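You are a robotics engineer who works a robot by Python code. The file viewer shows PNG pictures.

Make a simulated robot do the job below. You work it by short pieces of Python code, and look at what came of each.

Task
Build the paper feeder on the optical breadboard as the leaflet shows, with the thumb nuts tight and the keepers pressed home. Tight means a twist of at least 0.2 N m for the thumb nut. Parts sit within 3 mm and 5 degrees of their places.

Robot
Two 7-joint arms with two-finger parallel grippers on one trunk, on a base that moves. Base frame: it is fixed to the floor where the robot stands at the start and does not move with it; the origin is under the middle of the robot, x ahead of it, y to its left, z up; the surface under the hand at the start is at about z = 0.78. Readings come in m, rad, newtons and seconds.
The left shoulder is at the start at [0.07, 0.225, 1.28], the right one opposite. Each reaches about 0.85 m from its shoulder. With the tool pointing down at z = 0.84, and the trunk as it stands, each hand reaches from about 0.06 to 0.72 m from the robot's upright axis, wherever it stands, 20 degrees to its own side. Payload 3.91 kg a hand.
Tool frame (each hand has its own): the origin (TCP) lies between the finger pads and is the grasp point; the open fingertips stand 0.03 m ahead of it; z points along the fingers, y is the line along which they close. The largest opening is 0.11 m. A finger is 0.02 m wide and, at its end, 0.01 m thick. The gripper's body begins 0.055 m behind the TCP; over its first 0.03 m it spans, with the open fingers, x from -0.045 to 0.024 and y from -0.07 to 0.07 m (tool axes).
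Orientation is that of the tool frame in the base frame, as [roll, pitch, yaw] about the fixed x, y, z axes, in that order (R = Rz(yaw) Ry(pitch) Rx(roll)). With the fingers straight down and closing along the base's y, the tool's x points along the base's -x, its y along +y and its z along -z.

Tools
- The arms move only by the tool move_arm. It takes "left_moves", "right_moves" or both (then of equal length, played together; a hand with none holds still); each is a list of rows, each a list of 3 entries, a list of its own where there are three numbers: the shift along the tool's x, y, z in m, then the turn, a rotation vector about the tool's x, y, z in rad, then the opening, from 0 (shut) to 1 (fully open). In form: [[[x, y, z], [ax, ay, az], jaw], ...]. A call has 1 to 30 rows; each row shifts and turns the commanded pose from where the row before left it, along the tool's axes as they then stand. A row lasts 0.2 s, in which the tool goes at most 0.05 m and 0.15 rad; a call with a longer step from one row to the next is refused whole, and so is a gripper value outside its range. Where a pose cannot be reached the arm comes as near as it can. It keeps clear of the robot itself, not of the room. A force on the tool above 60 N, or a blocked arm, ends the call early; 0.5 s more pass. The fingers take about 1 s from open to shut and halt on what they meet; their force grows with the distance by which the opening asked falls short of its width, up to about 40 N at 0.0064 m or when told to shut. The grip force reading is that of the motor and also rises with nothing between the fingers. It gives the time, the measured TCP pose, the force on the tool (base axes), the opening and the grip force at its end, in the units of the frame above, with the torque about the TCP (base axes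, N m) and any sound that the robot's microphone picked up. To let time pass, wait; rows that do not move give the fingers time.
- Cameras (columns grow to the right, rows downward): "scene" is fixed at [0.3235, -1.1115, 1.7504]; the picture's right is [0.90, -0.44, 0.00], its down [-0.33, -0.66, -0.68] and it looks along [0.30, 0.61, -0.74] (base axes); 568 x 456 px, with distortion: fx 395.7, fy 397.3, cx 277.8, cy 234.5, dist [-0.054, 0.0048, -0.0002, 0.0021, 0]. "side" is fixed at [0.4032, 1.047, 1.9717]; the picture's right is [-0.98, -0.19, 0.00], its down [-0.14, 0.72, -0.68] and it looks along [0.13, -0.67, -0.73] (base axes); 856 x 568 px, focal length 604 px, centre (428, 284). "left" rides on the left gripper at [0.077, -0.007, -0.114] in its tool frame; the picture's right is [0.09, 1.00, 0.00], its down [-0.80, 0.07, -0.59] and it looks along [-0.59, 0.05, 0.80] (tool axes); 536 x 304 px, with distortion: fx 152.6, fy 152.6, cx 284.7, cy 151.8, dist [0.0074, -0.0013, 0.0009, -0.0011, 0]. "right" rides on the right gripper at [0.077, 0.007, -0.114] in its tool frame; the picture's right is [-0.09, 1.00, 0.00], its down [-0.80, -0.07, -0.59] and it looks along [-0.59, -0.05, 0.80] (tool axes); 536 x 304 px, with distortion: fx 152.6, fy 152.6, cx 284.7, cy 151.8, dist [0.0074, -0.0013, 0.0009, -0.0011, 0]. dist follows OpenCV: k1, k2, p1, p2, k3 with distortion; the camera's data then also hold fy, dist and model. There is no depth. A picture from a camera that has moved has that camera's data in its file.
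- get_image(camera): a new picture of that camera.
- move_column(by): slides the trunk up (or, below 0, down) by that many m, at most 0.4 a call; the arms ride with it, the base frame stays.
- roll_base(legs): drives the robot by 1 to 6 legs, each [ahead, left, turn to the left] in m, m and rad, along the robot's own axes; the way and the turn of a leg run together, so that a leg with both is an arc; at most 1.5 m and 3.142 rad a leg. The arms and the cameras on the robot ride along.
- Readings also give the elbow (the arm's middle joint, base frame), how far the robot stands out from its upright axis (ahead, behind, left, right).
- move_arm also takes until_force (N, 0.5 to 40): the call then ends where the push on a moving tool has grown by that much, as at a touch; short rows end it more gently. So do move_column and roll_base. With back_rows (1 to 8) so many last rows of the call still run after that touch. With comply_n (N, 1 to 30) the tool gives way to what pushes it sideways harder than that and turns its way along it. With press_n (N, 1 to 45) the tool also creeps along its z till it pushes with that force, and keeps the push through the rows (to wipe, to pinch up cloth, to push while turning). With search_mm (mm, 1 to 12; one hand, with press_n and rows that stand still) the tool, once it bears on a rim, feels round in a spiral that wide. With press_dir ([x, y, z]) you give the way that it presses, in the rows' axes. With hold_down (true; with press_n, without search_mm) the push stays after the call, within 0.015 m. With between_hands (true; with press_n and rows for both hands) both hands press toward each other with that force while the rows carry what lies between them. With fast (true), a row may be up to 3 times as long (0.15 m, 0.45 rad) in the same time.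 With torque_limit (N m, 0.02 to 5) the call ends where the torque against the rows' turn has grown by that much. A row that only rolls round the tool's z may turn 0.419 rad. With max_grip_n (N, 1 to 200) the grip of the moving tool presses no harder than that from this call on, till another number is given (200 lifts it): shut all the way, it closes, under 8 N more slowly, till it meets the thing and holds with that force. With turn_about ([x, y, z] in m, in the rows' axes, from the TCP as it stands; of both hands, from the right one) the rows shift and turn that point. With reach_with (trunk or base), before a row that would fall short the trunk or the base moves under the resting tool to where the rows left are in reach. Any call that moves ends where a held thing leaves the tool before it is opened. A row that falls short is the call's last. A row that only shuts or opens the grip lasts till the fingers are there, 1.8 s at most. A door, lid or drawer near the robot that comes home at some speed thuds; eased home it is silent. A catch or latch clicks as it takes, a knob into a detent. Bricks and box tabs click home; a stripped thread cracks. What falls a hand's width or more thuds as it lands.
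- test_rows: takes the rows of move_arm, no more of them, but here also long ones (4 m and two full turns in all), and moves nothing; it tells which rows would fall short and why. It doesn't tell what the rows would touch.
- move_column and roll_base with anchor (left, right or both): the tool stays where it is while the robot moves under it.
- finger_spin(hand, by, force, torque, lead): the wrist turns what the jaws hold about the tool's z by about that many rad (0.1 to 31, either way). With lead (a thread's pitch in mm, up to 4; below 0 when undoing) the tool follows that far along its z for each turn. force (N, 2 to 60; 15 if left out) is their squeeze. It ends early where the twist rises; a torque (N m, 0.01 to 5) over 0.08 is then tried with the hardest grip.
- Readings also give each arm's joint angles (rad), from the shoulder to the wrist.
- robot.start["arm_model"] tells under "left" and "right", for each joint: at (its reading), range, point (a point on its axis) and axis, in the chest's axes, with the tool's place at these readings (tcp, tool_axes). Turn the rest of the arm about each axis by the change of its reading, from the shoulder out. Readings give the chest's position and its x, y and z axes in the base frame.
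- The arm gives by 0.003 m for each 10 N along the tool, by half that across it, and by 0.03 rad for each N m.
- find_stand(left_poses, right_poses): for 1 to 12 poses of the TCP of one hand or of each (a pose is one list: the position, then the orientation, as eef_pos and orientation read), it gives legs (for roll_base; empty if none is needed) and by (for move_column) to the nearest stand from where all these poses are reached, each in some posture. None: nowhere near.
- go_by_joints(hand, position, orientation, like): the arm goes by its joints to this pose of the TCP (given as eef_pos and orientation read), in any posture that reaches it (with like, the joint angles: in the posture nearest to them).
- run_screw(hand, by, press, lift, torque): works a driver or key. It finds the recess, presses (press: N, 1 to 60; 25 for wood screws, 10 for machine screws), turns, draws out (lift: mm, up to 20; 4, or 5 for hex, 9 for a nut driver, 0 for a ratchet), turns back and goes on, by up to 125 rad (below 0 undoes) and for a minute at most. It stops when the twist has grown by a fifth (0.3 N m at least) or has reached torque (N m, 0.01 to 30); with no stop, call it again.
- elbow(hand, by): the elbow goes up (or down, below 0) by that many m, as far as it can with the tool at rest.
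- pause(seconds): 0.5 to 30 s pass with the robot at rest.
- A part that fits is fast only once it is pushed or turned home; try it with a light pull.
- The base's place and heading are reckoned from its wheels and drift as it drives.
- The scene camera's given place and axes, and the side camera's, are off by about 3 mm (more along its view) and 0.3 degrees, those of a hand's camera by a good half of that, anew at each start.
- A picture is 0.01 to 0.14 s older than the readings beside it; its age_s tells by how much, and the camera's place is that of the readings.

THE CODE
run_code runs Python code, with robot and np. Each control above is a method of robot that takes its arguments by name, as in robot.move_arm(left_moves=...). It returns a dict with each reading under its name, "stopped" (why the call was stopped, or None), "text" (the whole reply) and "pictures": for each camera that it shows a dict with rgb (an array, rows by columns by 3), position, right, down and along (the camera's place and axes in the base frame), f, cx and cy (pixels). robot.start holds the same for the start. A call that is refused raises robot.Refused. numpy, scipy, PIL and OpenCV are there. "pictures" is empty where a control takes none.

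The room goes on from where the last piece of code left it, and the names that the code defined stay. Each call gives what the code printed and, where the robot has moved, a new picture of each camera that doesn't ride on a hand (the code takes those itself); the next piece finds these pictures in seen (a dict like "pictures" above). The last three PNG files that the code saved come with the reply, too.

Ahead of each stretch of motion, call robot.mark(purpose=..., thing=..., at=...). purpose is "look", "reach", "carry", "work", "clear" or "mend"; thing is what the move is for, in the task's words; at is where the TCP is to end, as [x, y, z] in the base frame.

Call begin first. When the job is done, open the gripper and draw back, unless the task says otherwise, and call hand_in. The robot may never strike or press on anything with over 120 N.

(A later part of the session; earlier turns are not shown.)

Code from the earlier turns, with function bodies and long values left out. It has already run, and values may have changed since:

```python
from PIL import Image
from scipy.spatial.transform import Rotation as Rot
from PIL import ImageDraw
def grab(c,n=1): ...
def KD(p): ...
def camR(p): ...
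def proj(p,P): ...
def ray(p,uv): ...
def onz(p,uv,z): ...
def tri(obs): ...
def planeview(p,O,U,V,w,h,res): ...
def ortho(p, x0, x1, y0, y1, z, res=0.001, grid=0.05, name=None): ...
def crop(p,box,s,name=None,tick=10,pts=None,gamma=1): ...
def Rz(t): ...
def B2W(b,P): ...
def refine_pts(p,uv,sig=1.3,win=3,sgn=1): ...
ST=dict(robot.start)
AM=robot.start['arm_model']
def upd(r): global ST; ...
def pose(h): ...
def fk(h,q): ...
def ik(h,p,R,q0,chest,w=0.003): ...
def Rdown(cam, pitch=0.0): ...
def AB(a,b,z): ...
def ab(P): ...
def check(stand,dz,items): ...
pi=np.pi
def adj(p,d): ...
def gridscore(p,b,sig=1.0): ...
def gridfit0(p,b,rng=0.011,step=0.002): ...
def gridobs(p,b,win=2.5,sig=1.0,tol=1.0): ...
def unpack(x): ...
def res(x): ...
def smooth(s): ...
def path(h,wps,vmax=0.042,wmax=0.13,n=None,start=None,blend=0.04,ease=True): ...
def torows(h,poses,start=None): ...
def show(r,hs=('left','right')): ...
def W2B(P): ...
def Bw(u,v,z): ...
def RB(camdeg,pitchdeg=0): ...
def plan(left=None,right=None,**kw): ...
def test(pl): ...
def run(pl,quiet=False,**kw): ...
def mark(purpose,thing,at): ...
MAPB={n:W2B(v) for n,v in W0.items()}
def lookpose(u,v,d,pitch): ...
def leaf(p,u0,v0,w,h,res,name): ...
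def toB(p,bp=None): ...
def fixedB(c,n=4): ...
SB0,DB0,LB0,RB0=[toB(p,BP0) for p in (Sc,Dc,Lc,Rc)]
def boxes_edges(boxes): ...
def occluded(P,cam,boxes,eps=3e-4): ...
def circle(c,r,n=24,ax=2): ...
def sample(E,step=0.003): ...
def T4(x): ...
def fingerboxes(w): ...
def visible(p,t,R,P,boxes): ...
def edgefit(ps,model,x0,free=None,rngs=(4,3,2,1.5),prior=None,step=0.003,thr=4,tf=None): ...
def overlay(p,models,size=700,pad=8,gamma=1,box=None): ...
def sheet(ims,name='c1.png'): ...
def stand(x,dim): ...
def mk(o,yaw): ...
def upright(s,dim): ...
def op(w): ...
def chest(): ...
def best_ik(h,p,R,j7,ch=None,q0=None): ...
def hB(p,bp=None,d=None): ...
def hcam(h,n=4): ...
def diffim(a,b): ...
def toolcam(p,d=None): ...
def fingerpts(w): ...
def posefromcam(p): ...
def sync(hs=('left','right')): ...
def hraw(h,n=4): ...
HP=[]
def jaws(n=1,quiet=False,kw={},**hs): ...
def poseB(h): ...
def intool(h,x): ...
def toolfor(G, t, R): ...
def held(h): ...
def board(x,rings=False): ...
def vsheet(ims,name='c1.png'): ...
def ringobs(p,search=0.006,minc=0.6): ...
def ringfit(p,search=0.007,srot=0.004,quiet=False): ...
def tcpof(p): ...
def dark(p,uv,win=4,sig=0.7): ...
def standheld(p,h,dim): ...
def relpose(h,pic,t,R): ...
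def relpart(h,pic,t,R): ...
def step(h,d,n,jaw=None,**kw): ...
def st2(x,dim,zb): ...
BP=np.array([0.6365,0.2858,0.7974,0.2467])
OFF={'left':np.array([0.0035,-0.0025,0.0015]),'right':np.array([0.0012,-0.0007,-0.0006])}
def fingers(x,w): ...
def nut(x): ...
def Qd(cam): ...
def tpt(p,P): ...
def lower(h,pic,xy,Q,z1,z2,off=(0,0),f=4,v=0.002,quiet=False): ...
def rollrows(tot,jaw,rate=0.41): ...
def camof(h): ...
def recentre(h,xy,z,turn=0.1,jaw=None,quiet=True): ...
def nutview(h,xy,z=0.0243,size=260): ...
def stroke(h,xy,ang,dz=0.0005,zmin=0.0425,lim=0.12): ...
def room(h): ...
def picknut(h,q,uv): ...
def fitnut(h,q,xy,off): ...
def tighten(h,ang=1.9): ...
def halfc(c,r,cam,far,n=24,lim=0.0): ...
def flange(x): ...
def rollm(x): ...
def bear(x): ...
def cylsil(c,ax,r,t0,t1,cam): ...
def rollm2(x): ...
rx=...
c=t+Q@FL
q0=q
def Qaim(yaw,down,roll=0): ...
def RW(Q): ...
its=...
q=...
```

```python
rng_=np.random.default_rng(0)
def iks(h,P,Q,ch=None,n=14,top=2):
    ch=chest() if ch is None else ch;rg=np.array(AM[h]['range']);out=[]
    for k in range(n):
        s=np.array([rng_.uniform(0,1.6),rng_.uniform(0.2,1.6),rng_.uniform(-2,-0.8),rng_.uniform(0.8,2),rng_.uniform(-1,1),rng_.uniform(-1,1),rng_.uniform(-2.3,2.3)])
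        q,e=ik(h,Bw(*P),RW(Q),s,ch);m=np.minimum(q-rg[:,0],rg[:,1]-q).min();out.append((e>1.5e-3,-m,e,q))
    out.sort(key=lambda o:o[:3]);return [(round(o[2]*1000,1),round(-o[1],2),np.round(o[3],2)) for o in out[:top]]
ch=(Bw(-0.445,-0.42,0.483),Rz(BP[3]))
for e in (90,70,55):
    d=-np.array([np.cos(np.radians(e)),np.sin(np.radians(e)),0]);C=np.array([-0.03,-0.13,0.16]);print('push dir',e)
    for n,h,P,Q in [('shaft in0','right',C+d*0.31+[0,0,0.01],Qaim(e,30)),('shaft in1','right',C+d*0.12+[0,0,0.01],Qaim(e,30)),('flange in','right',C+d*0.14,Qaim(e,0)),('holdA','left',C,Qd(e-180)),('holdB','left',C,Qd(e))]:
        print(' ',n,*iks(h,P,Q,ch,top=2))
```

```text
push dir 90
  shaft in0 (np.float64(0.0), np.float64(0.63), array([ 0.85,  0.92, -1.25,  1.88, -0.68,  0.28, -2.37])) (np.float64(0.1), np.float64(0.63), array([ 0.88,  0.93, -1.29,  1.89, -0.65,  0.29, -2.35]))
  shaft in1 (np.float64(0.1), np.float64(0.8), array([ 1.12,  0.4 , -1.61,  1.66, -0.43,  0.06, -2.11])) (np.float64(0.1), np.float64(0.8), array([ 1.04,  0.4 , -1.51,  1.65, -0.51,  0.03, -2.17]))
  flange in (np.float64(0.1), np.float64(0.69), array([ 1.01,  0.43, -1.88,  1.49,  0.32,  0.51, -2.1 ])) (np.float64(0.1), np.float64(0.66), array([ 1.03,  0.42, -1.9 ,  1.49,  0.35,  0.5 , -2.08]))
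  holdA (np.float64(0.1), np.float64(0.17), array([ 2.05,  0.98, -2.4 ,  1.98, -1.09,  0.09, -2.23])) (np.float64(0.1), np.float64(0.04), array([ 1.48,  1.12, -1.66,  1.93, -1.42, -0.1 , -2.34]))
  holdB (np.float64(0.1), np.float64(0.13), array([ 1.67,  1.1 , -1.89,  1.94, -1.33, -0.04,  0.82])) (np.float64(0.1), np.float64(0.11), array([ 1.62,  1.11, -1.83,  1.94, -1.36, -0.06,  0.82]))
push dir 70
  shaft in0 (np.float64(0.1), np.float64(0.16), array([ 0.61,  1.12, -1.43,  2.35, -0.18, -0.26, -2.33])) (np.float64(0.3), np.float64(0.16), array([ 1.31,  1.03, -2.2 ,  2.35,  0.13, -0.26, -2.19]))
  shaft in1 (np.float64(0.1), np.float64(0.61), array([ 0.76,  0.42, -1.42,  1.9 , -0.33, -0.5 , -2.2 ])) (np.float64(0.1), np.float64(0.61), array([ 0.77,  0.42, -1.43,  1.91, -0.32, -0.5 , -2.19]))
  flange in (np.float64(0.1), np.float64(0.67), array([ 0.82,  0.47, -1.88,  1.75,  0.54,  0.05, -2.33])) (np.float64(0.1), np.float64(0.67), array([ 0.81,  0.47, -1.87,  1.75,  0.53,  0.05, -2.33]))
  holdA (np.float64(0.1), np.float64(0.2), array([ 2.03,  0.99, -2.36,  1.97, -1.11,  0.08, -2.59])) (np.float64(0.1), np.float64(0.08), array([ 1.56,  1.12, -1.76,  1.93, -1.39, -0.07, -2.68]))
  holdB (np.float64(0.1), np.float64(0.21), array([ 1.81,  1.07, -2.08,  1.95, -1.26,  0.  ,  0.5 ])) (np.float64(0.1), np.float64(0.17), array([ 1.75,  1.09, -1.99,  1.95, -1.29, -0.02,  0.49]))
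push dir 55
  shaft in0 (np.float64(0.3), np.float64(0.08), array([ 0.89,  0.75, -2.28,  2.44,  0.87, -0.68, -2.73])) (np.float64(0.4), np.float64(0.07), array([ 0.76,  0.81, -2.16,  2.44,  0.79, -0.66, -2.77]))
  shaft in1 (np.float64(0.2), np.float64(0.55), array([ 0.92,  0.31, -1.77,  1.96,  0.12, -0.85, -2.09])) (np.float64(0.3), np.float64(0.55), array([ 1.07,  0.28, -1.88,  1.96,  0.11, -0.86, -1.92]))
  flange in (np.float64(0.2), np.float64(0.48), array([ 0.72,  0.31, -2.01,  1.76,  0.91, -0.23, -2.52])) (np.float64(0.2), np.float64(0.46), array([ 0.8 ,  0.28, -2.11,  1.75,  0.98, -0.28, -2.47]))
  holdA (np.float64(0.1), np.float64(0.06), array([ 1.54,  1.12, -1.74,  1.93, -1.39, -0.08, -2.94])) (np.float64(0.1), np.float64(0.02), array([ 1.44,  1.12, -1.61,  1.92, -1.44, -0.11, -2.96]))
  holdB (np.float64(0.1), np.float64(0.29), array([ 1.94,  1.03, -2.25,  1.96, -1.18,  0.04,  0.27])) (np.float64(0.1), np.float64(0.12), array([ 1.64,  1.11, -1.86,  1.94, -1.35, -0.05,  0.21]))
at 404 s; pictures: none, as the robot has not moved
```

```python
mark('carry','flange',Bw(*rx,0.187))
run({'right_moves':[[[0,0,0.0015],[0,0,0],0]]*2},quiet=True)
r0=poseB('right')[0];wr=np.array([-0.12,-0.56,0.22])
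mark('clear','flange',Bw(*wr))
jaws(right=op(0.094),quiet=True)
pl=plan(right=[(Bw(*(r0+[0,0,0.05])),None),(Bw(0.0,-0.43,0.24),RB(-115)),(Bw(*wr),RB(-60,15),op(0.05))],blend=0.025);r=test(pl)
if 'every row' in r['text']:
    run(pl)
    mark('reach','paper roll',Bw(-0.12,-0.29,0.16))
    r=upd(robot.roll_base(legs=[[0.0,-0.225,0.0]]));show(r);print(ST['robot x, y, heading'])
    pl_=hraw('left');pr_=hraw('right')
    vsheet([Image.fromarray(p['rgb'][:190]).resize((1340,475),Image.BICUBIC) for p in (pl_,pr_)])
```

```text
13 rows
right hand would fall short: row 12, 13 (row 12: joint 3, 5 at its end (1 is at the shoulder); short by 0.011 m and 0.052 rad; another posture of the arm reaches the last pose; with reach_with the robot looks for a place from which the rows are in reach)
at 406 s; pictures: scene, side
```

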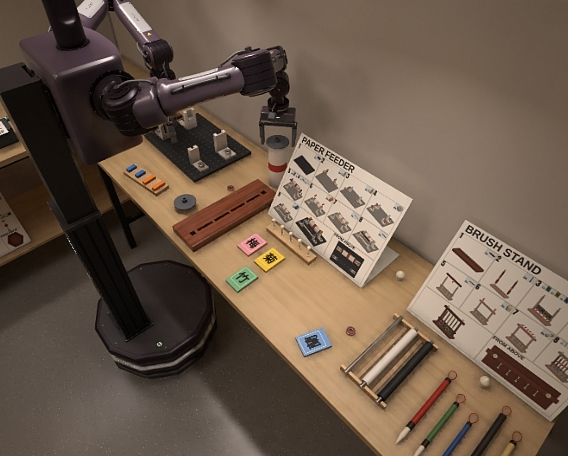

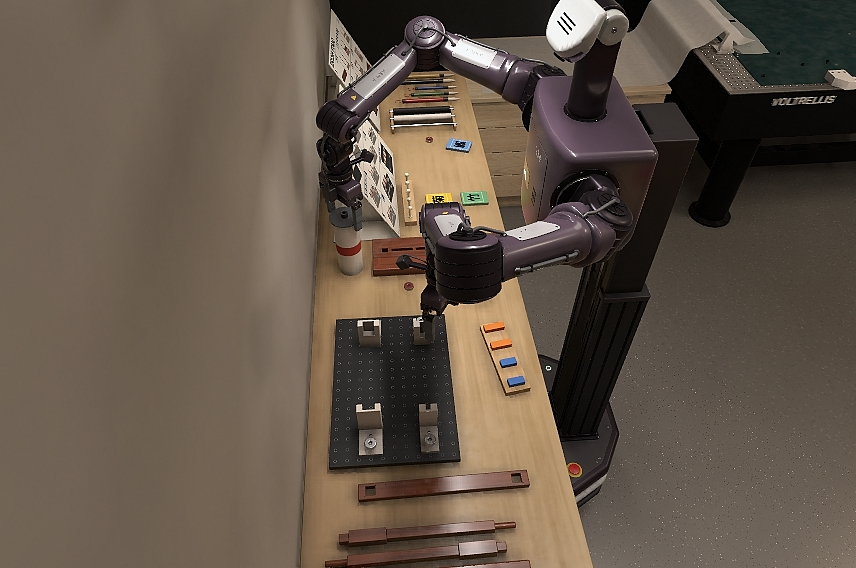

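```python
wr=np.array([-0.13,-0.58,0.17])
pl=plan(right=[(Bw(*(r0+[0,0,0.05])),None),(Bw(0.0,-0.43,0.235),RW(Qaim(-105,85))),(Bw(*wr),RW(Qaim(-45,60)),op(0.05))],blend=0.025,wmax=0.145);r=test(pl)
if 'every row' in r['text']:
    mark('clear','flange',Bw(*wr));run(pl)
    mark('reach','paper roll',Bw(-0.12,-0.29,0.16))
    r=upd(robot.roll_base(legs=[[0.0,-0.225,0.0]]));show(r);print(ST['robot x, y, heading'])
    pl_=hraw('left');pr_=hraw('right')
    vsheet([Image.fromarray(p['rgb'][:190]).resize((1340,475),Image.BICUBIC) for p in (pl_,pr_)])
```

```text
14 rows
every row is in reach
right p [ 0.6509 -0.3081  0.9673] B [-0.1311 -0.5794  0.1699] cam -45.1 zax [ 0.4261 -0.259  -0.8668] F [0.1, 0.3, 0.4] M [0.01, 0.03, -0.01] w 0.0506 g 0.1 q [ 2.09  1.68 -2.42  2.47 -1.41 -0.82  0.02]
t 409.8 stopped: None | right joints allow a turn about the tool's z of: [2.967, -2.967]
left p [ 0.5948 -0.0303  0.9591] B [-0.1176 -0.2963  0.1617] cam -30.3 zax [-0.0051 -0.0033 -1.    ] F [-0.1, 0.1, -0.3] M [0.01, 0.02, -0.01] w 0.1047 g 0.1 q [ 1.92  0.6  -2.17  2.28 -1.08 -0.02 -0.53]
right p [ 0.7084 -0.5274  0.967 ] B [-0.1289 -0.8061  0.1696] cam -45.2 zax [ 0.4256 -0.2581 -0.8673] F [0.7, -0.5, -0.1] M [0.01, 0.04, 0.0] w 0.0506 g 0.1 q [ 2.09  1.67 -2.42  2.47 -1.41 -0.82  0.03]
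t 412.1 stopped: None | 
[0.3085, -0.2337, 0.256]
at 412 s; pictures: scene, side, c1.png
```

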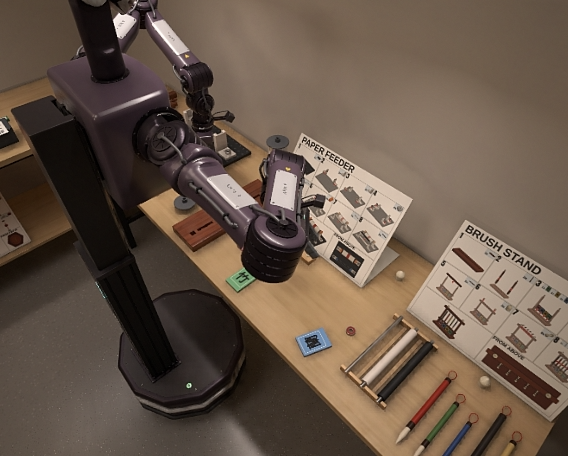

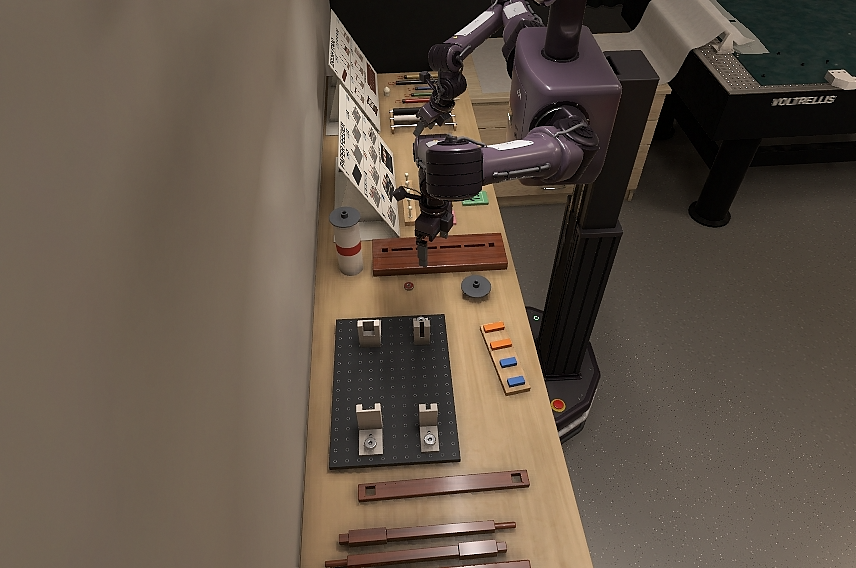

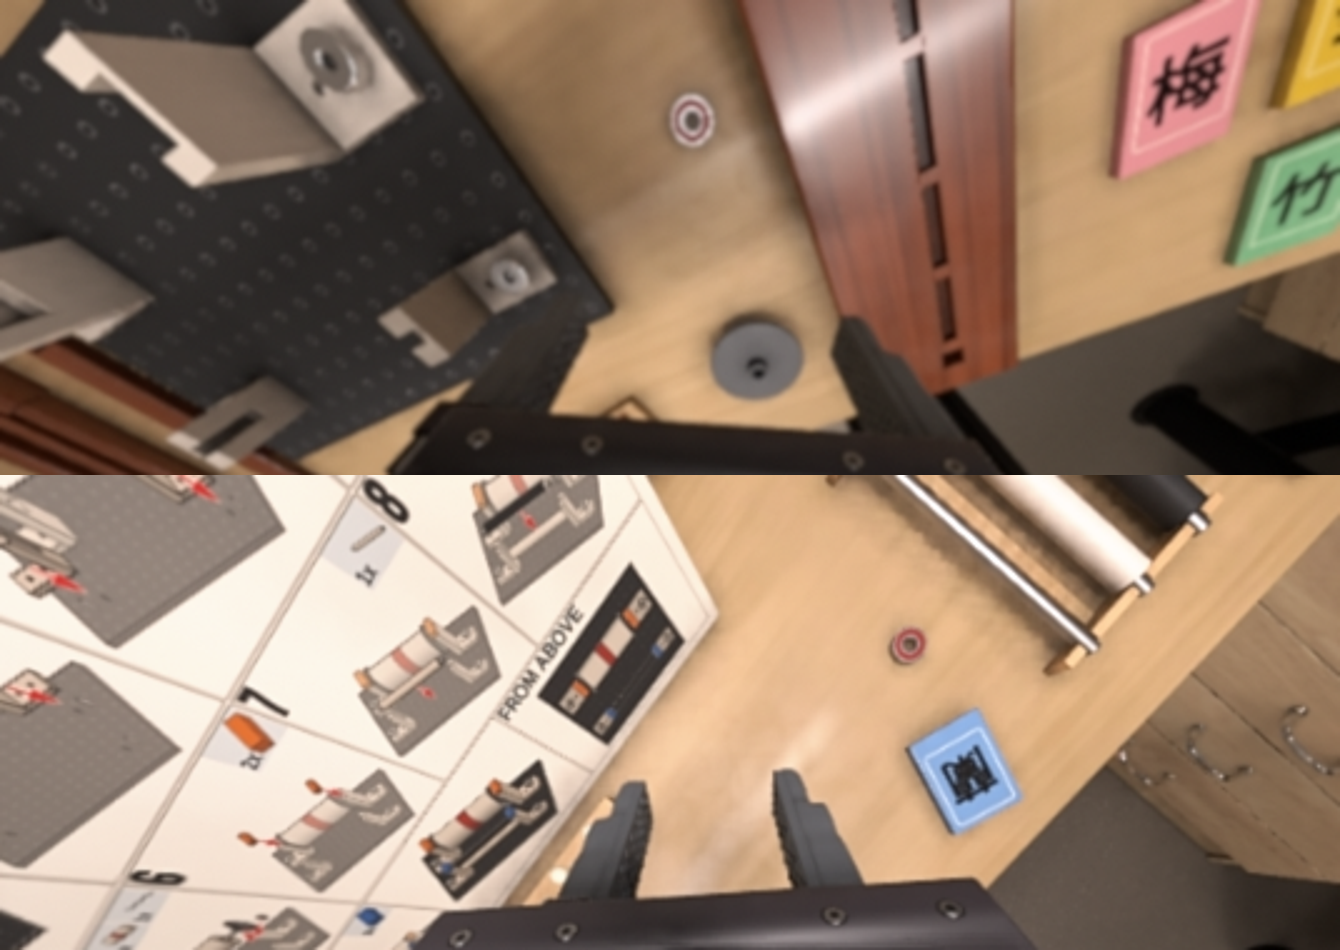

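```python
def relocate(p,off,yaw0):
    global BP
    q0=hB(p);q=ringfit(q0,search=0.011,srot=0.008);t0,Q0=tcpof(q0);t1,Q1=tcpof(q)
    dy=Rot.from_matrix(Q1@Q0.T).as_rotvec()[2]-yaw0;w=B2W(BP,t0);yaw=BP[3]-dy
    o=w-Rz(yaw)@(t1-off);BP=np.array([o[0],o[1],BP[2],yaw]);print('BP',BP)
BPA=BP.copy()
relocate(pl_,np.array([0.003,-0.002,0]),-0.003)
ql=ringfit(hB(pl_));qr=hB(pr_)
print('bearing2',onz(qr,(909/2.5,(645-475)/2.5),-0.011),MAPB['bearing2'],'shaft end',onz(qr,(1096/2.5,(644-475)/2.5),-0.001))
TH=-25;gp=np.array([0.1035,-0.4003,0.0935]);Qg=Qaim(TH,0);pre=gp-0.085*Qg[:,2]
lw=[(Bw(*(pre-OFF['left']+[-0.03,0.012,0.03])),RW(Qaim(TH,25))),(Bw(*(pre-OFF['left'])),RW(Qg),op(0.1))]
sh=np.array([-0.214,-1.0765,-0.001]);Qs=Qaim(1,30);hs=sh-0.075*Qs[:,2]+[0,0,0.02]
rw=[(Bw(-0.22,-1.0,0.13),RW(Qaim(-15,45))),(Bw(*hs),RW(Qs),op(0.032))]
pl=plan(left=lw,right=rw,wmax=0.13,blend=0.03);r=test(pl)
```

```text
left rings 71 res 0.13 tcp shift mm [ 1.8 -0.5  2.4] rot [-0.0004 -0.0025 -0.0044]
BP [0.6376 0.2847 0.7974 0.2481]
left rings 70 res 0.12 tcp shift mm [ 3.1 -2.1  2.5] rot [-0.0005 -0.0021 -0.0029]
bearing2 [-0.1524 -1.0001 -0.011 ] [-0.1536 -1.0054 -0.0152] shaft end [-0.2539 -1.0786 -0.001 ]
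14 rows
every row is in reach
at 412 s; pictures: scene, side
```

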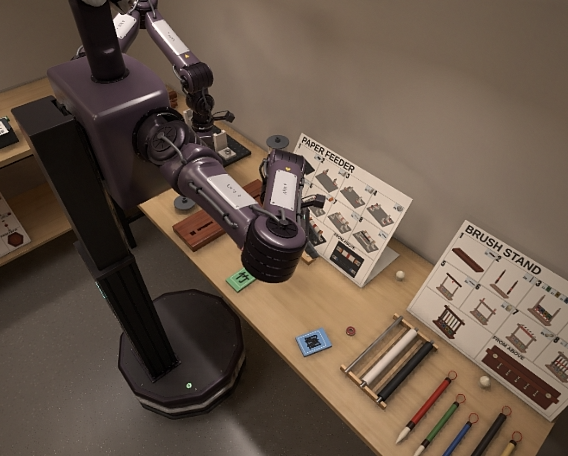

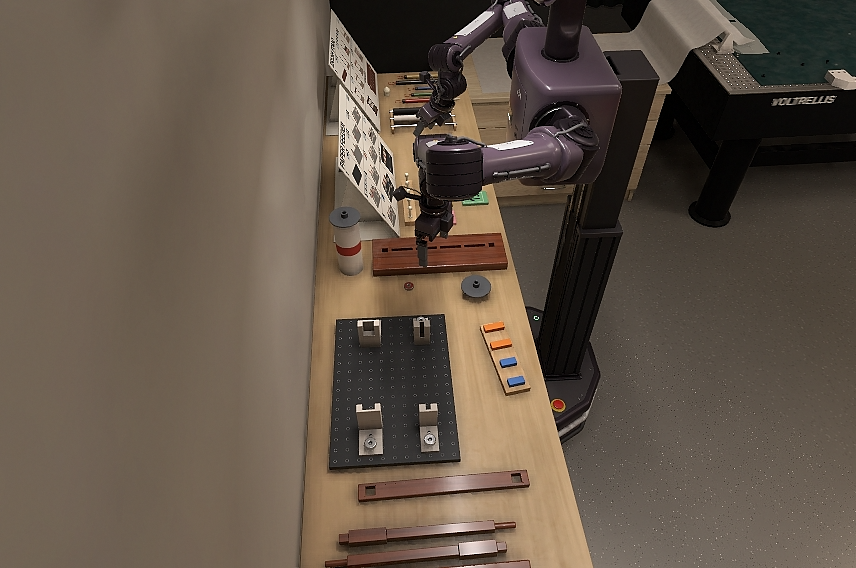

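```python
mark('reach','paper roll',Bw(*pre))
run(pl)
ql=hcam('left');qr=hcam('right');print(ST['left_elbow'],ST['right_elbow'])
def rollv(x,cam):
    c=np.array([x[0],x[1],0.]);return cylsil(c,[0,0,1],0.0334,0.0,0.15,cam),[],(np.zeros(3),np.eye(3))
def rod(x,cam,r=0.005):  # near end xyz, far end xyz
    a,b=np.array(x[:3]),np.array(x[3:6]);L=np.linalg.norm(b-a);ax=(b-a)/L
    return cylsil(a,ax,r,0.0,L,cam),[],(np.zeros(3),np.eye(3))
sx=np.array([-0.2545,-1.0775,-0.001,-0.0215,-1.0735,-0.001])
sheet([overlay(ql,[rollv(gp[:2]-OFF['left'][:2],ql['position'])],800,box=(180,0,390,180)),overlay(qr,[rod(sx,qr['position'])],800,box=(200,0,370,170))])
```

```text
left p [ 0.7478 -0.0614  0.8906] B [ 0.0219 -0.3626  0.0932] cam 7.4 zax [ 0.9817 -0.1904 -0.004 ] F [-0.4, -1.0, 0.8] M [0.02, -0.01, 0.03] w 0.0996 g 0.1 q [ 0.73  0.62 -2.04  1.61  1.25 -0.25 -2.28]
right p [ 0.6284 -0.828   0.8541] B [-0.2821 -1.0764  0.0567] cam 0.9 zax [ 0.8385  0.2241 -0.4967] F [0.7, 1.0, -0.8] M [0.03, 0.01, 0.01] w 0.0326 g 0.0 q [ 1.8   2.36 -2.57  1.33  0.08  0.79 -2.16]
t 415.9 stopped: None | left joints allow a turn about the tool's z of: [0.698, -6.283] right joints allow a turn about the tool's z of: [5.76, -0.698]
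[0.4324, 0.1947, 1.0842] [0.2998, -0.6977, 1.2146]
at 416 s; pictures: scene, side, c1.png
```

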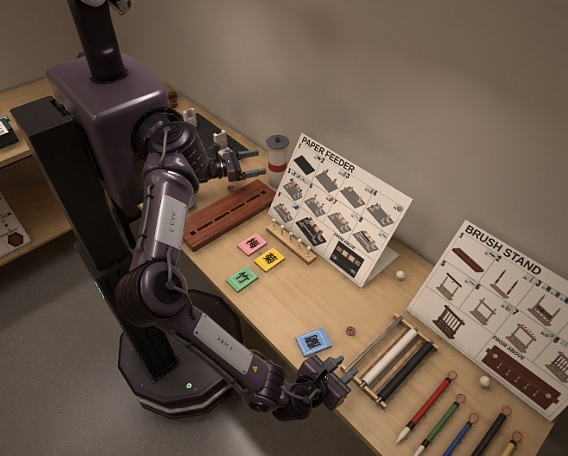

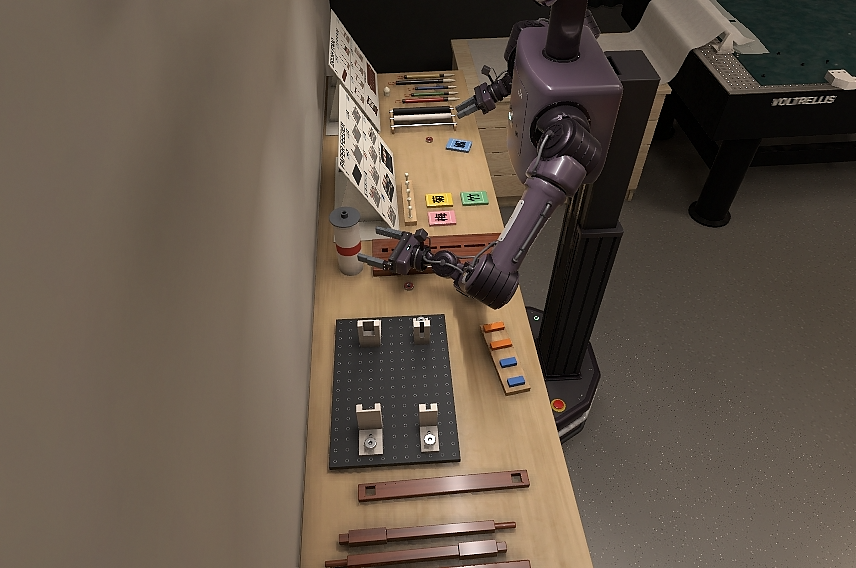

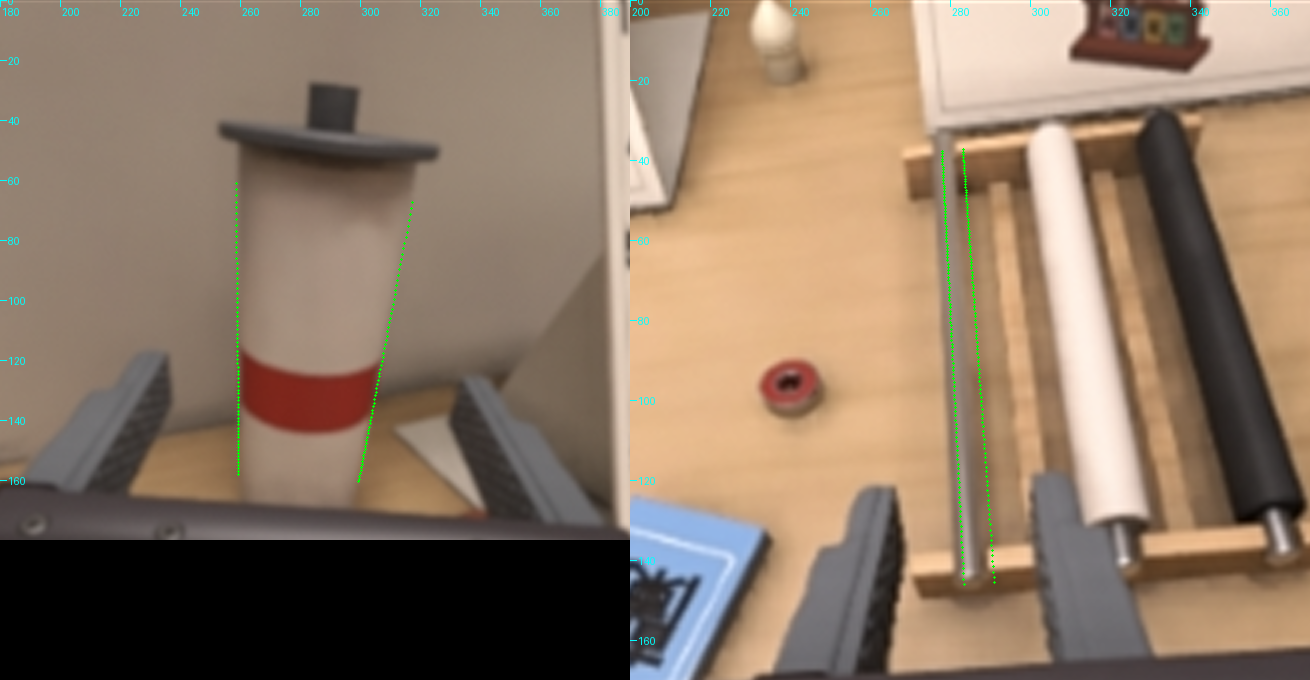

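```python
rv=edgefit([ql],lambda x:rollv(x,ql['position']),gp[:2]-OFF['left'][:2],rngs=(3,2,1.5),thr=2)
ey=tcpof(ql)[1][:,1]
im=Image.fromarray(planeview(ql,np.r_[rv,0.19]-0.05*ey,ey,[0,0,-1],0.1,0.045,0.0001));d=ImageDraw.Draw(im)
for z in np.arange(0.15,0.19,0.005): d.line([0,(0.19-z)/0.0001,40,(0.19-z)/0.0001],fill=(0,255,255));d.text((42,(0.19-z)/0.0001-5),f'{z:.3f}',fill=(0,255,255))
im.save('c1.png')
sx=edgefit([qr],lambda x:rod(x,qr['position']),sx+[0,0.003,0,0,0.005,0],free=[1,4],rngs=(3,2,1.5),thr=3)
print('ends',onz(qr,(284.3,144.3),-0.001),onz(qr,(278.5,34),-0.001),'bearing',onz(qr,(240,95.5),-0.011))
print('rail',onz(qr,(294.5,105),-0.011),onz(qr,(299.5,105),-0.011),'post top',onz(qr,(272,137.5),-0.001),onz(qr,(272,143),-0.001))
sheet([overlay(qr,[rod(sx,qr['position'])],700,box=(260,100,335,160)),overlay(qr,[rod(sx,qr['position'])],700,box=(255,20,330,80))],'c2.png')
```

```text
fit [ 0.1065 -0.4008] n 92 med 0.22
fit [-0.2545 -1.0744 -0.001  -0.0215 -1.0685 -0.001 ] n 146 med 0.12
ends [-0.2507 -1.0736 -0.001 ] [-0.0101 -1.0695 -0.001 ] bearing [-0.1499 -1.0017 -0.011 ]
rail [-0.1783 -1.091  -0.011 ] [-0.179  -1.0987 -0.011 ] post top [-0.2393 -1.0572 -0.001 ] [-0.2477 -1.0572 -0.001 ]
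at 416 s; pictures: c1.png, c2.png
```

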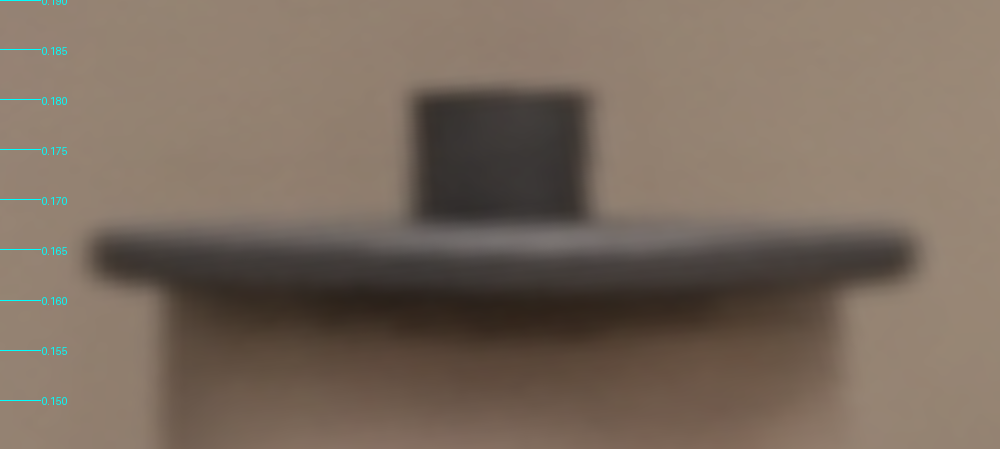

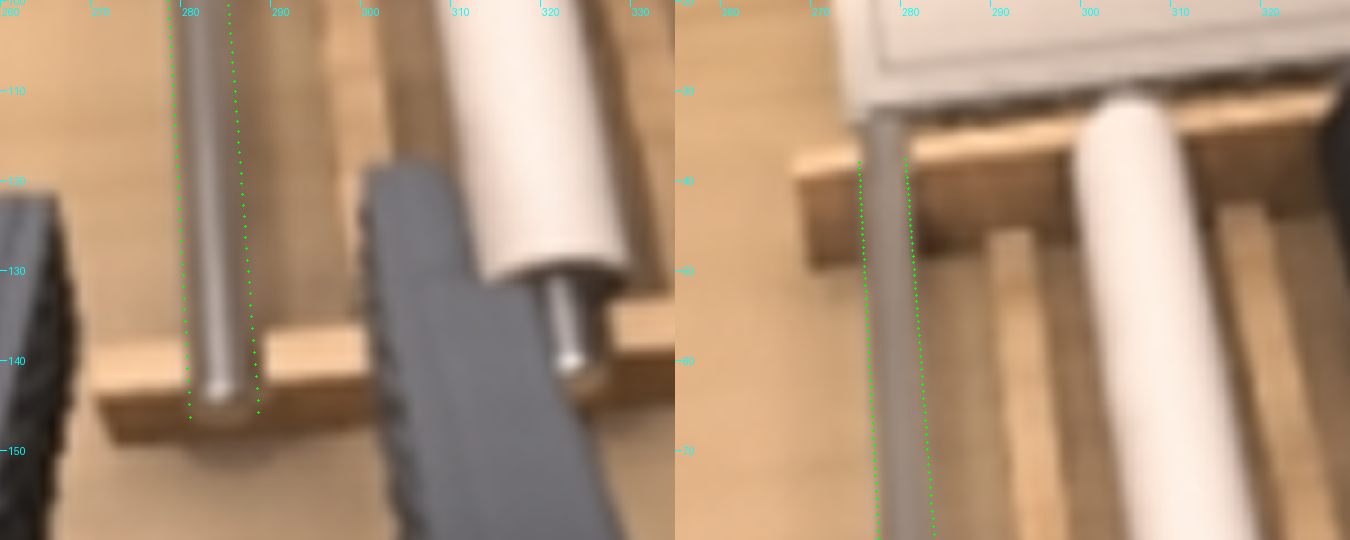

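```python
gl=gp-OFF['left']*[1,1,0]+[0,0,-0.001]-0.002*Qg[:,2]
Qs=Qaim(1.45,30);uc=-0.212;corner=np.array([uc,np.interp(uc,sx[[0,3]],sx[[1,4]]),-0.0103]);gs=corner+0.01*Qs[:,0]-0.03*Qs[:,2];print(gs)
pl=plan(left=[(Bw(*gl),RW(Qg),op(0.09))],right=[(Bw(*(gs+[-0.004,0,0.02])),RW(Qs),op(0.024)),(Bw(*gs),None,op(0.022))],vmax=0.016,blend=0.01)
mark('reach','paper roll and shaft',Bw(*gl))
run(pl)
ql=hcam('left');qr=hcam('right');print(tcpof(ql)[0],tcpof(qr)[0])
S5=fixedB('scene',6)
sheet([crop(ql,(200,0,380,180),4),overlay(qr,[rod(sx,qr['position'])],720,box=(230,0,350,180)),crop(S5,(315,340,385,410),8)])
```

```text
[-0.233  -1.0739  0.0134]
left p [ 0.8305 -0.0753  0.8883] B [ 0.0986 -0.3964  0.0909] cam 135.4 zax [ 0.9817 -0.1904  0.0026] F [-0.5, 0.3, -0.4] M [-0.01, 0.04, 0.0] w 0.0906 g 0.1 q [ 0.76  0.49 -1.91  1.38  1.06 -0.27 -2.15]
right p [ 0.6744 -0.8146  0.8104] B [-0.2342 -1.0747  0.013 ] cam 1.5 zax [ 0.8343  0.2318 -0.5002] F [0.5, -0.3, -0.9] M [0.0, 0.01, -0.03] w 0.0224 g 0.1 q [ 2.14  2.4  -2.56  1.19 -0.32  0.73 -2.49]
t 417.9 stopped: None | left joints allow a turn about the tool's z of: [1.047, -6.283] right joints allow a turn about the tool's z of: [5.934, -0.524]
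[ 0.0987 -0.3957  0.0924] [-0.2334 -1.0724  0.0146]
at 418 s; pictures: scene, side, c1.png
```

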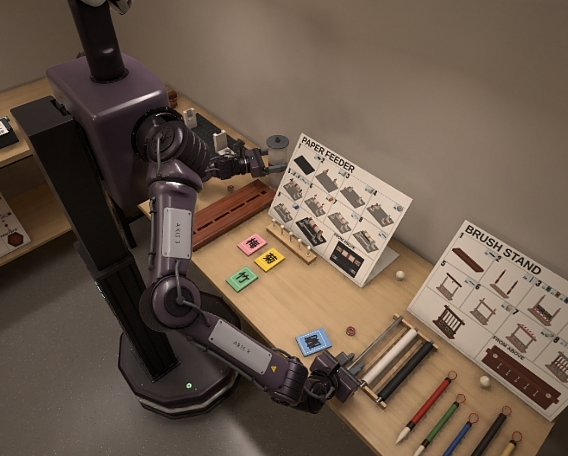

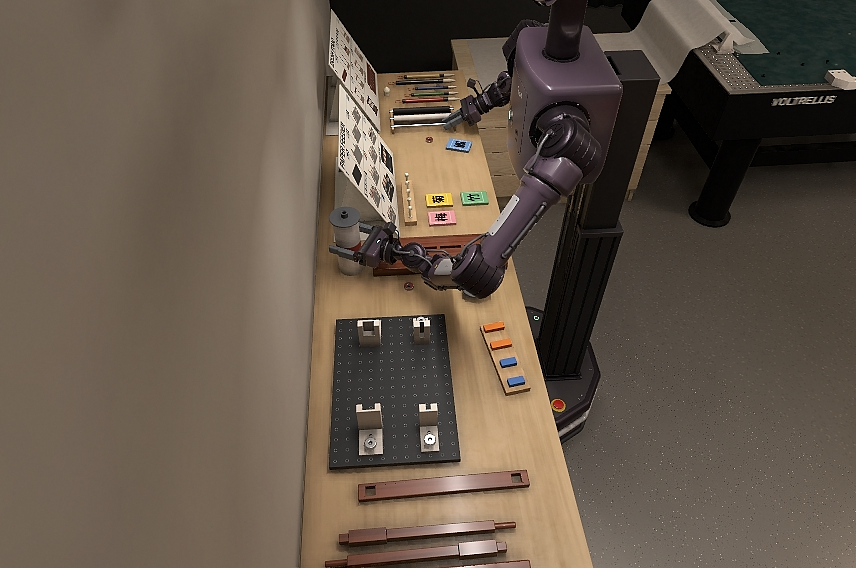

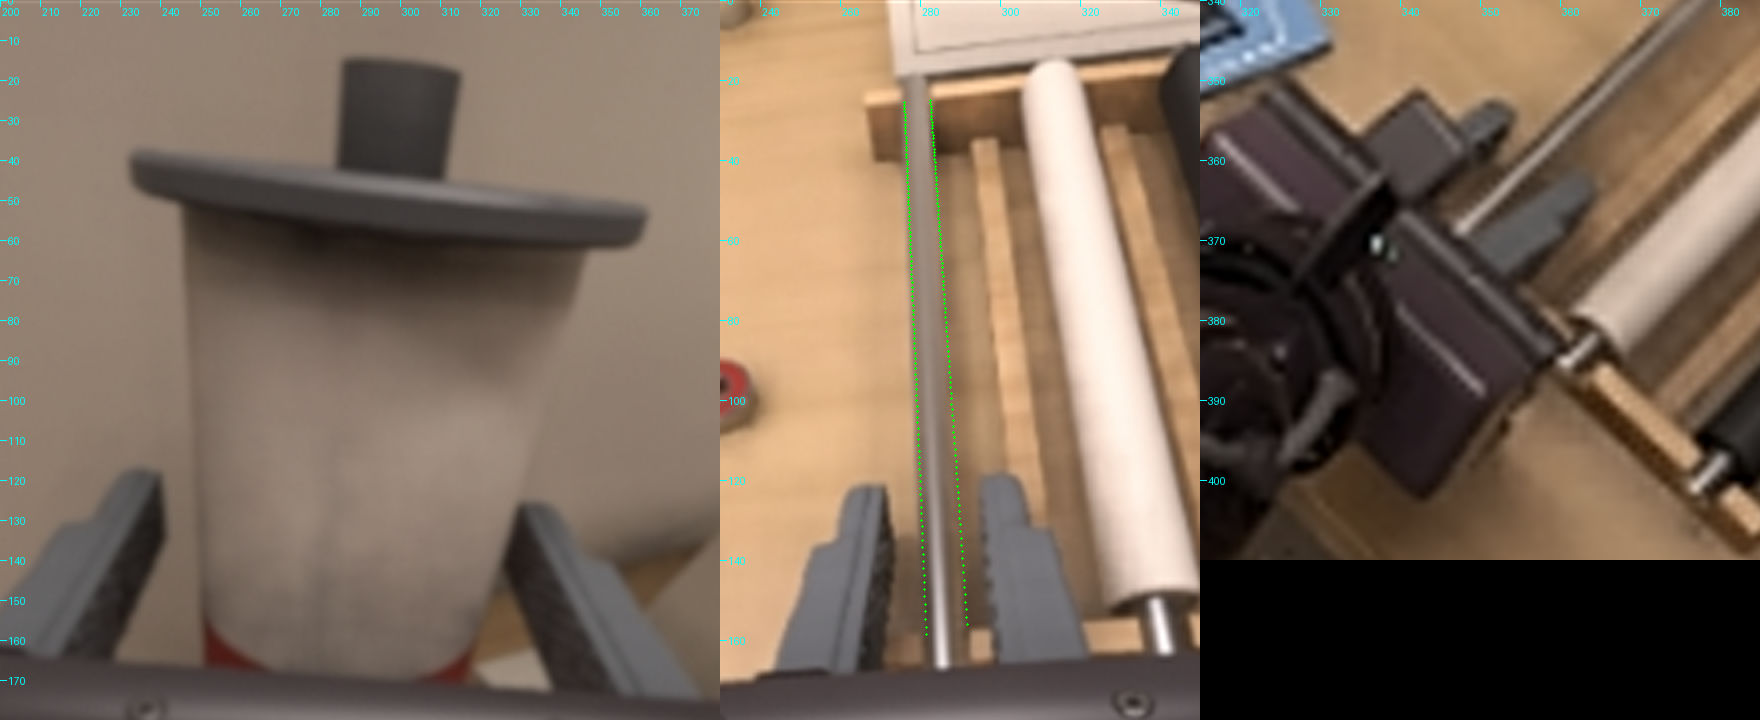

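```python
run({'left_moves':[[[0,0.003,0],[0,0,0],op(0.08)],[[0,0,0],[0,0,0],0]],'right_moves':[[[0,0.0005,0],[0,0,0],op(0.018)],[[0,0,0],[0,0,0],0]]},max_grip_n=200)
ql0=hcam('left');qr0=hcam('right');l0=poseB('left')[0];r0,Qr0=poseB('right')
sxx=edgefit([qr0],lambda x:rod(x,qr0['position']),sx,free=[1,4],rngs=(3,2,1.5),thr=3)
sa=np.array([-0.251,np.interp(-0.251,sxx[[0,3]],sxx[[1,4]]),-0.001]);sd=(sxx[3:]-sxx[:3]);sd/=np.linalg.norm(sd)
SH={'rear':Qr0.T@(sa-r0),'tip':Qr0.T@(sa+0.233*sd-r0),'dir':Qr0.T@sd};print(SH)
LH=np.array([-0.03,-0.152,0.162])
hubA=LH+np.array([0,-0.088,-0.002])
Qi=Qaim(90,30);pin=hubA+[0,-0.045,0]-Qi@SH['tip'];print(pin)
lw=[(Bw(*(l0+[-0.004,0.002,0.04])),None),(Bw(0.02,-0.33,0.175),RW(Qaim(-40,35))),(Bw(-0.02,-0.23,0.185),RW(Qaim(-70,72))),(Bw(*(LH-OFF['left'])),RW(Qd(-90)))]
rw=[(Bw(*(r0+[0,0,0.06])),None),(Bw(-0.20,-0.88,0.15),RW(Qaim(45,30))),(Bw(*(pin+[-0.02,-0.12,0])),RW(Qaim(88,30))),(Bw(*pin),RW(Qi))]
pl=plan(left=lw,right=rw,vmax=0.036,wmax=0.1,blend=0.03);r=test(pl)
```

```text
left p [ 0.8299 -0.0781  0.8882] B [ 0.0974 -0.3989  0.0908] cam -20.7 zax [ 0.9823 -0.1875 -0.0018] F [-0.4, 0.0, 0.5] M [-0.01, -0.01, -0.01] w 0.0655 g 39.8 q [ 0.76  0.49 -1.91  1.39  1.06 -0.27 -2.15]
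right p [ 0.6748 -0.815   0.8102] B [-0.234  -1.0752  0.0128] cam 1.4 zax [ 0.8332  0.2339 -0.501 ] F [-1.1, -1.4, -0.5] M [-0.01, -0.01, 0.03] w 0.0093 g 39.1 q [ 2.14  2.4  -2.56  1.18 -0.32  0.73 -2.48]
t 420.0 stopped: None | left joints allow a turn about the tool's z of: [1.047, -6.283] right joints allow a turn about the tool's z of: [5.934, -0.524]
fit [-0.2545 -1.0734 -0.001  -0.0215 -1.0673 -0.001 ] n 116 med 0.12
{'rear': array([-0.0223, -0.0001, -0.0077]), 'tip': array([ 0.0943, -0.0003,  0.194 ]), 'dir': array([ 0.5006, -0.0009,  0.8657])}
[-0.0297 -0.5002  0.1753]
23 rows
every row is in reach
at 420 s; pictures: scene, side
```

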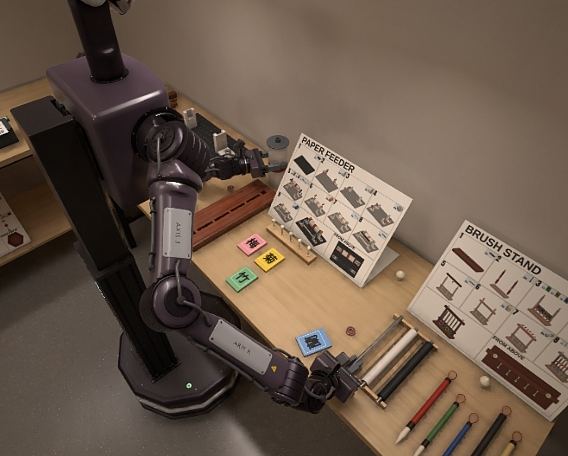

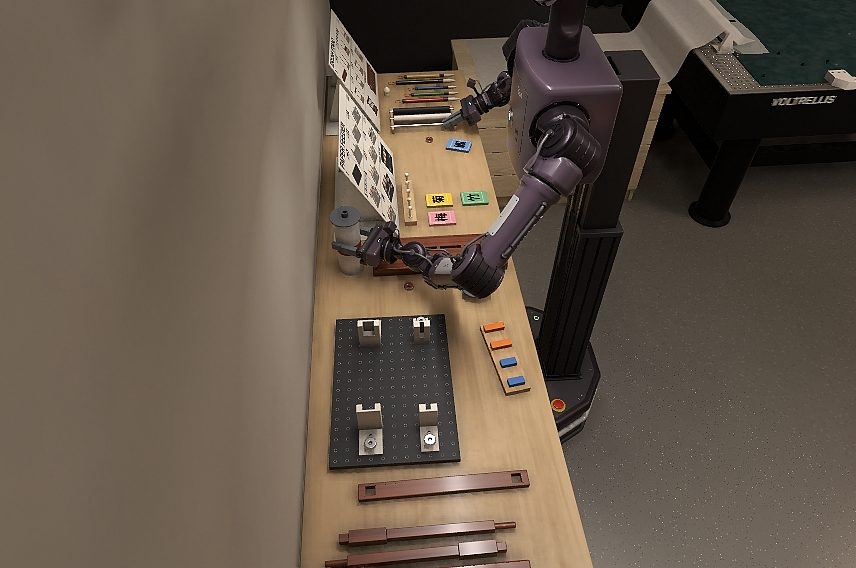

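```python
mark('carry','paper roll and shaft',Bw(*pin))
run(pl)
ql=hcam('left');qr=hcam('right')
def Tp(p,P): return tpt(p,P)
sm=rod(np.r_[Tp(qr,SH['rear']),Tp(qr,SH['tip'])],qr['position'])
sheet([crop(ql,(200,0,380,180),4),crop(ql0,(200,0,380,180),2),overlay(qr,[sm],720,box=(240,0,330,90))])
```

```text
left p [0.6409 0.1322 0.9572] B [-0.0342 -0.1487  0.1598] cam -90.0 zax [ 0.0018  0.0035 -1.    ] F [0.4, 0.3, -3.2] M [-0.06, 0.0, 0.0] w 0.0655 g 40.3 q [ 1.72  1.07 -1.95  2.   -1.31 -0.04 -2.24]
right p [ 0.732  -0.2113  0.9717] B [-0.0303 -0.504   0.1743] cam 89.9 zax [-0.2086  0.8373 -0.5054] F [0.2, 0.0, -1.1] M [-0.13, 0.0, 0.03] w 0.0093 g 39.8 q [ 1.51  1.1  -2.07  1.96 -0.26  0.47 -2.22]
t 425.8 stopped: None | left joints allow a turn about the tool's z of: [0.698, -5.236] right joints allow a turn about the tool's z of: [5.411, -0.873]
at 426 s; pictures: scene, side, c1.png
```

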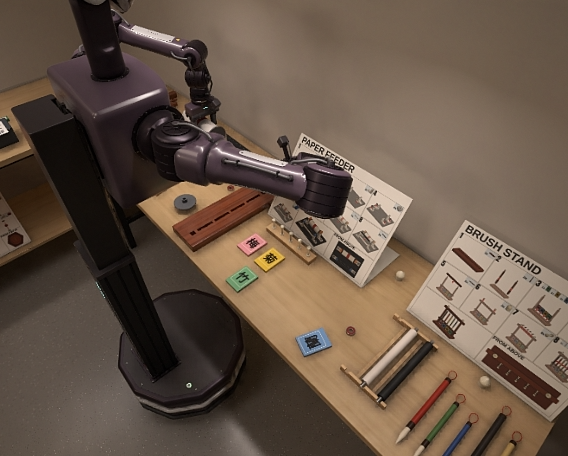

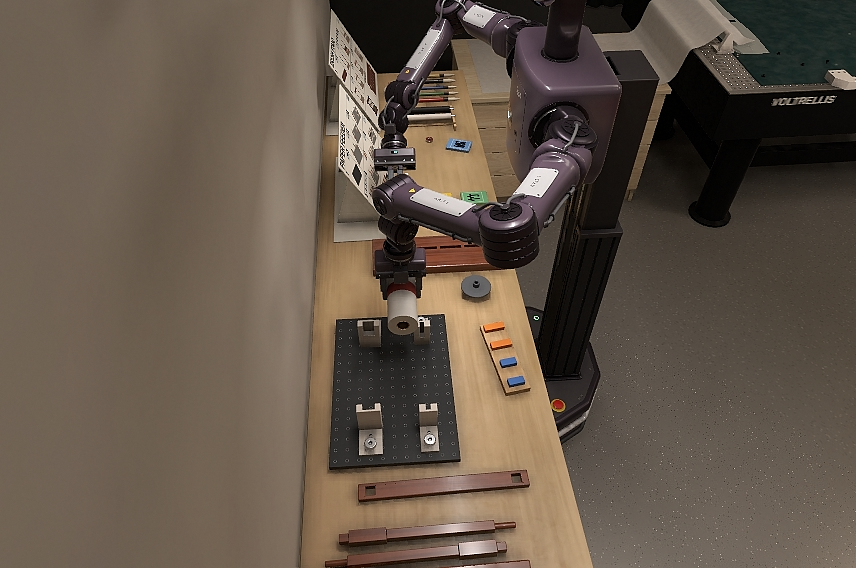

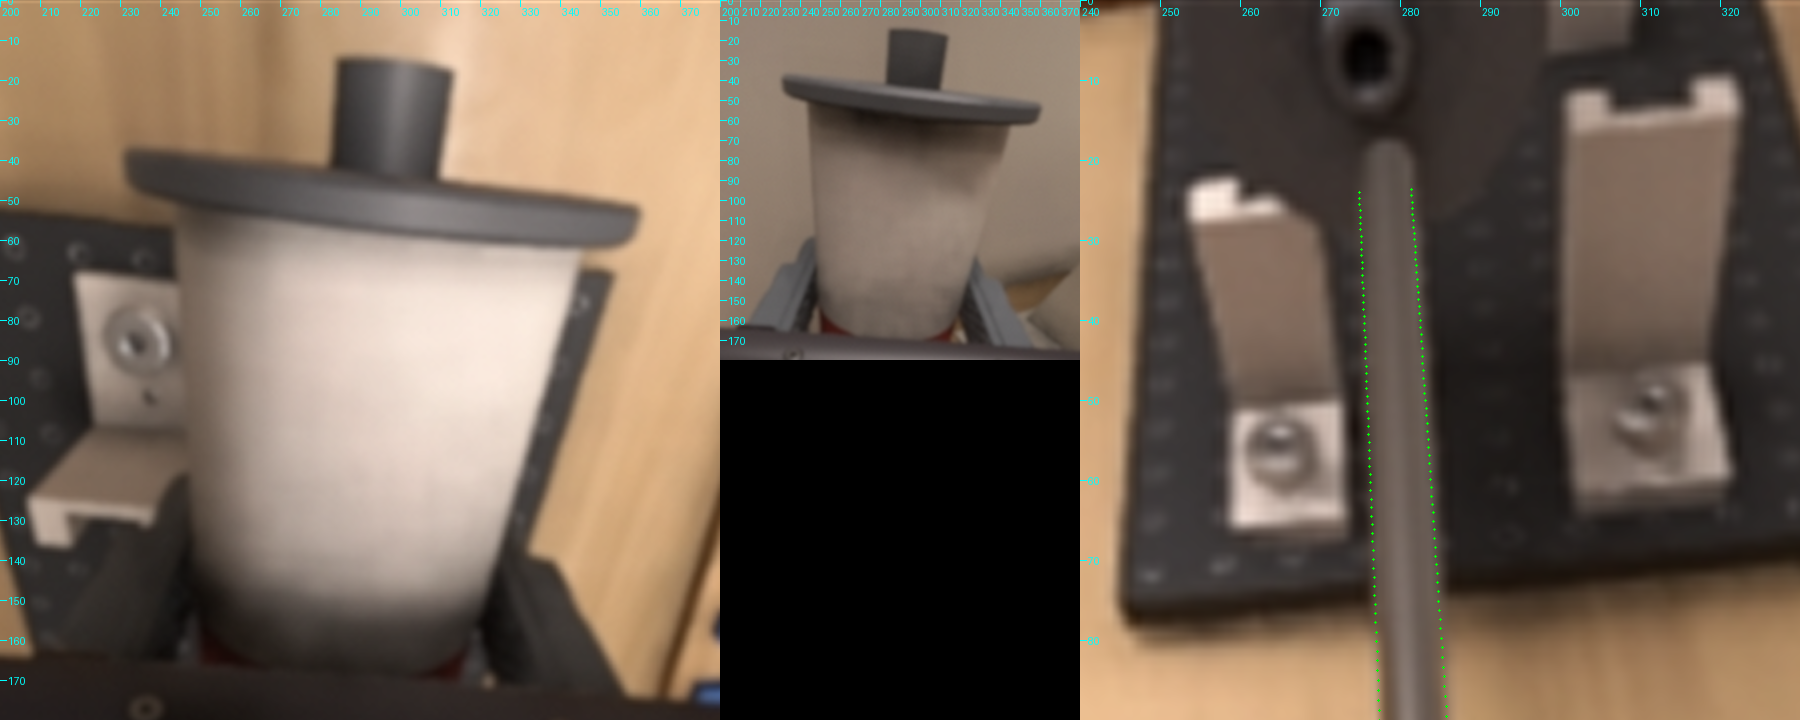

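```python
def axframe(ax):
    ax=np.asarray(ax,float)/np.linalg.norm(ax);a=np.cross(ax,[0.3,0.5,0.81]);a/=np.linalg.norm(a);return ax,a,np.cross(ax,a)
def arc(c,ax,r,cam=None,side=0,lim=0.0,n=32):
    ax,a,b=axframe(ax);t=np.linspace(0,2*pi,n+1);P=np.asarray(c)+r*(np.cos(t)[:,None]*a+np.sin(t)[:,None]*b);E=[(P[i],P[i+1]) for i in range(n)]
    if side:
        d=cam-c;d=d-ax*(d@ax);d/=np.linalg.norm(d);E=[e for e in E if side*(((e[0]+e[1])/2-c)@d)/r>lim]
    return E
def fixedsel(fn,x0):
    """freeze which edges are used: fn(x) gives (edges, keep mask)"""
    keep=fn(np.array(x0,float))[1]
    return lambda x:([e for e,k in zip(fn(x)[0],keep) if k],[],(np.zeros(3),np.eye(3)))
def arcm(c,ax,r,cam,side,lim=0.0,n=32):
    E=arc(c,ax,r,n=n);ax=np.asarray(ax)/np.linalg.norm(ax);d=cam-c;d=d-ax*(d@ax);d/=np.linalg.norm(d)
    return E,[side==0 or side*(((e[0]+e[1])/2-c)@d)/r>lim for e in E]
tl=toolcam(HP[ql['id']]);tl.pop('tool',None)
def endA(x,cam=tl['position']):   # hub face centre xyz, axis slopes dy,dz ; in the left tool frame
    c=np.array(x[:3]);ax=np.array([1,x[3],x[4]]);ax/=np.linalg.norm(ax);E=[];K=[]
    for e,k in [arcm(c,ax,0.00875,cam,1,0.2,16),arcm(c-0.018*ax,ax,0.04,cam,1,0.45),arcm(c-0.0138*ax,ax,0.04,cam,-1,0.1)]: E+=e;K+=k
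    e=cylsil(c,ax,0.00875,-0.011,-0.001,cam)+cylsil(c,ax,0.04,-0.0175,-0.0145,cam)+cylsil(c,ax,0.0334,-0.075,-0.024,cam);return E+e,K+[True]*len(e)
x0=[0.088,0,0.002,0,0];m=fixedsel(endA,x0);EA=edgefit([tl],m,x0,rngs=(5,3,2,1.5),step=0.002,thr=3,prior=[.01,.01,.01,.02,.01])
qlr=ringfit(ql);qrr=ringfit(qr,search=0.009)
hub=tpt(qlr,EA[:3]);print('hub',hub,'tip',tpt(qrr,SH['tip']),'hub seen by right at',proj(qrr,hub),'dark',dark(qr,(275.7,7),3.5))
sheet([overlay(tl,[m(EA)],700,box=(220,0,370,130)),crop(qr,(255,0,305,40),16,gamma=0.55,pts=proj(qrr,sample(arc(hub,[0,1,0],0.00875),0.004)[0]))])
```

```text
fit [ 0.0887  0.0004  0.0055  0.0003 -0.0063] n 140 med 0.12
left rings 11 res 0.17 tcp shift mm [ 3.7 -2.4  1.8] rot [-0.0005 -0.0004 -0.0021]
right rings 40 res 0.12 tcp shift mm [ 4.8 -4.4  2.7] rot [-0.0028 -0.0022  0.    ]
hub [-0.032  -0.2396  0.1566] tip [-0.0281 -0.2929  0.1591] hub seen by right at [274.969    7.0536] dark [[275.5194   6.5765]]
at 426 s; pictures: c1.png
```

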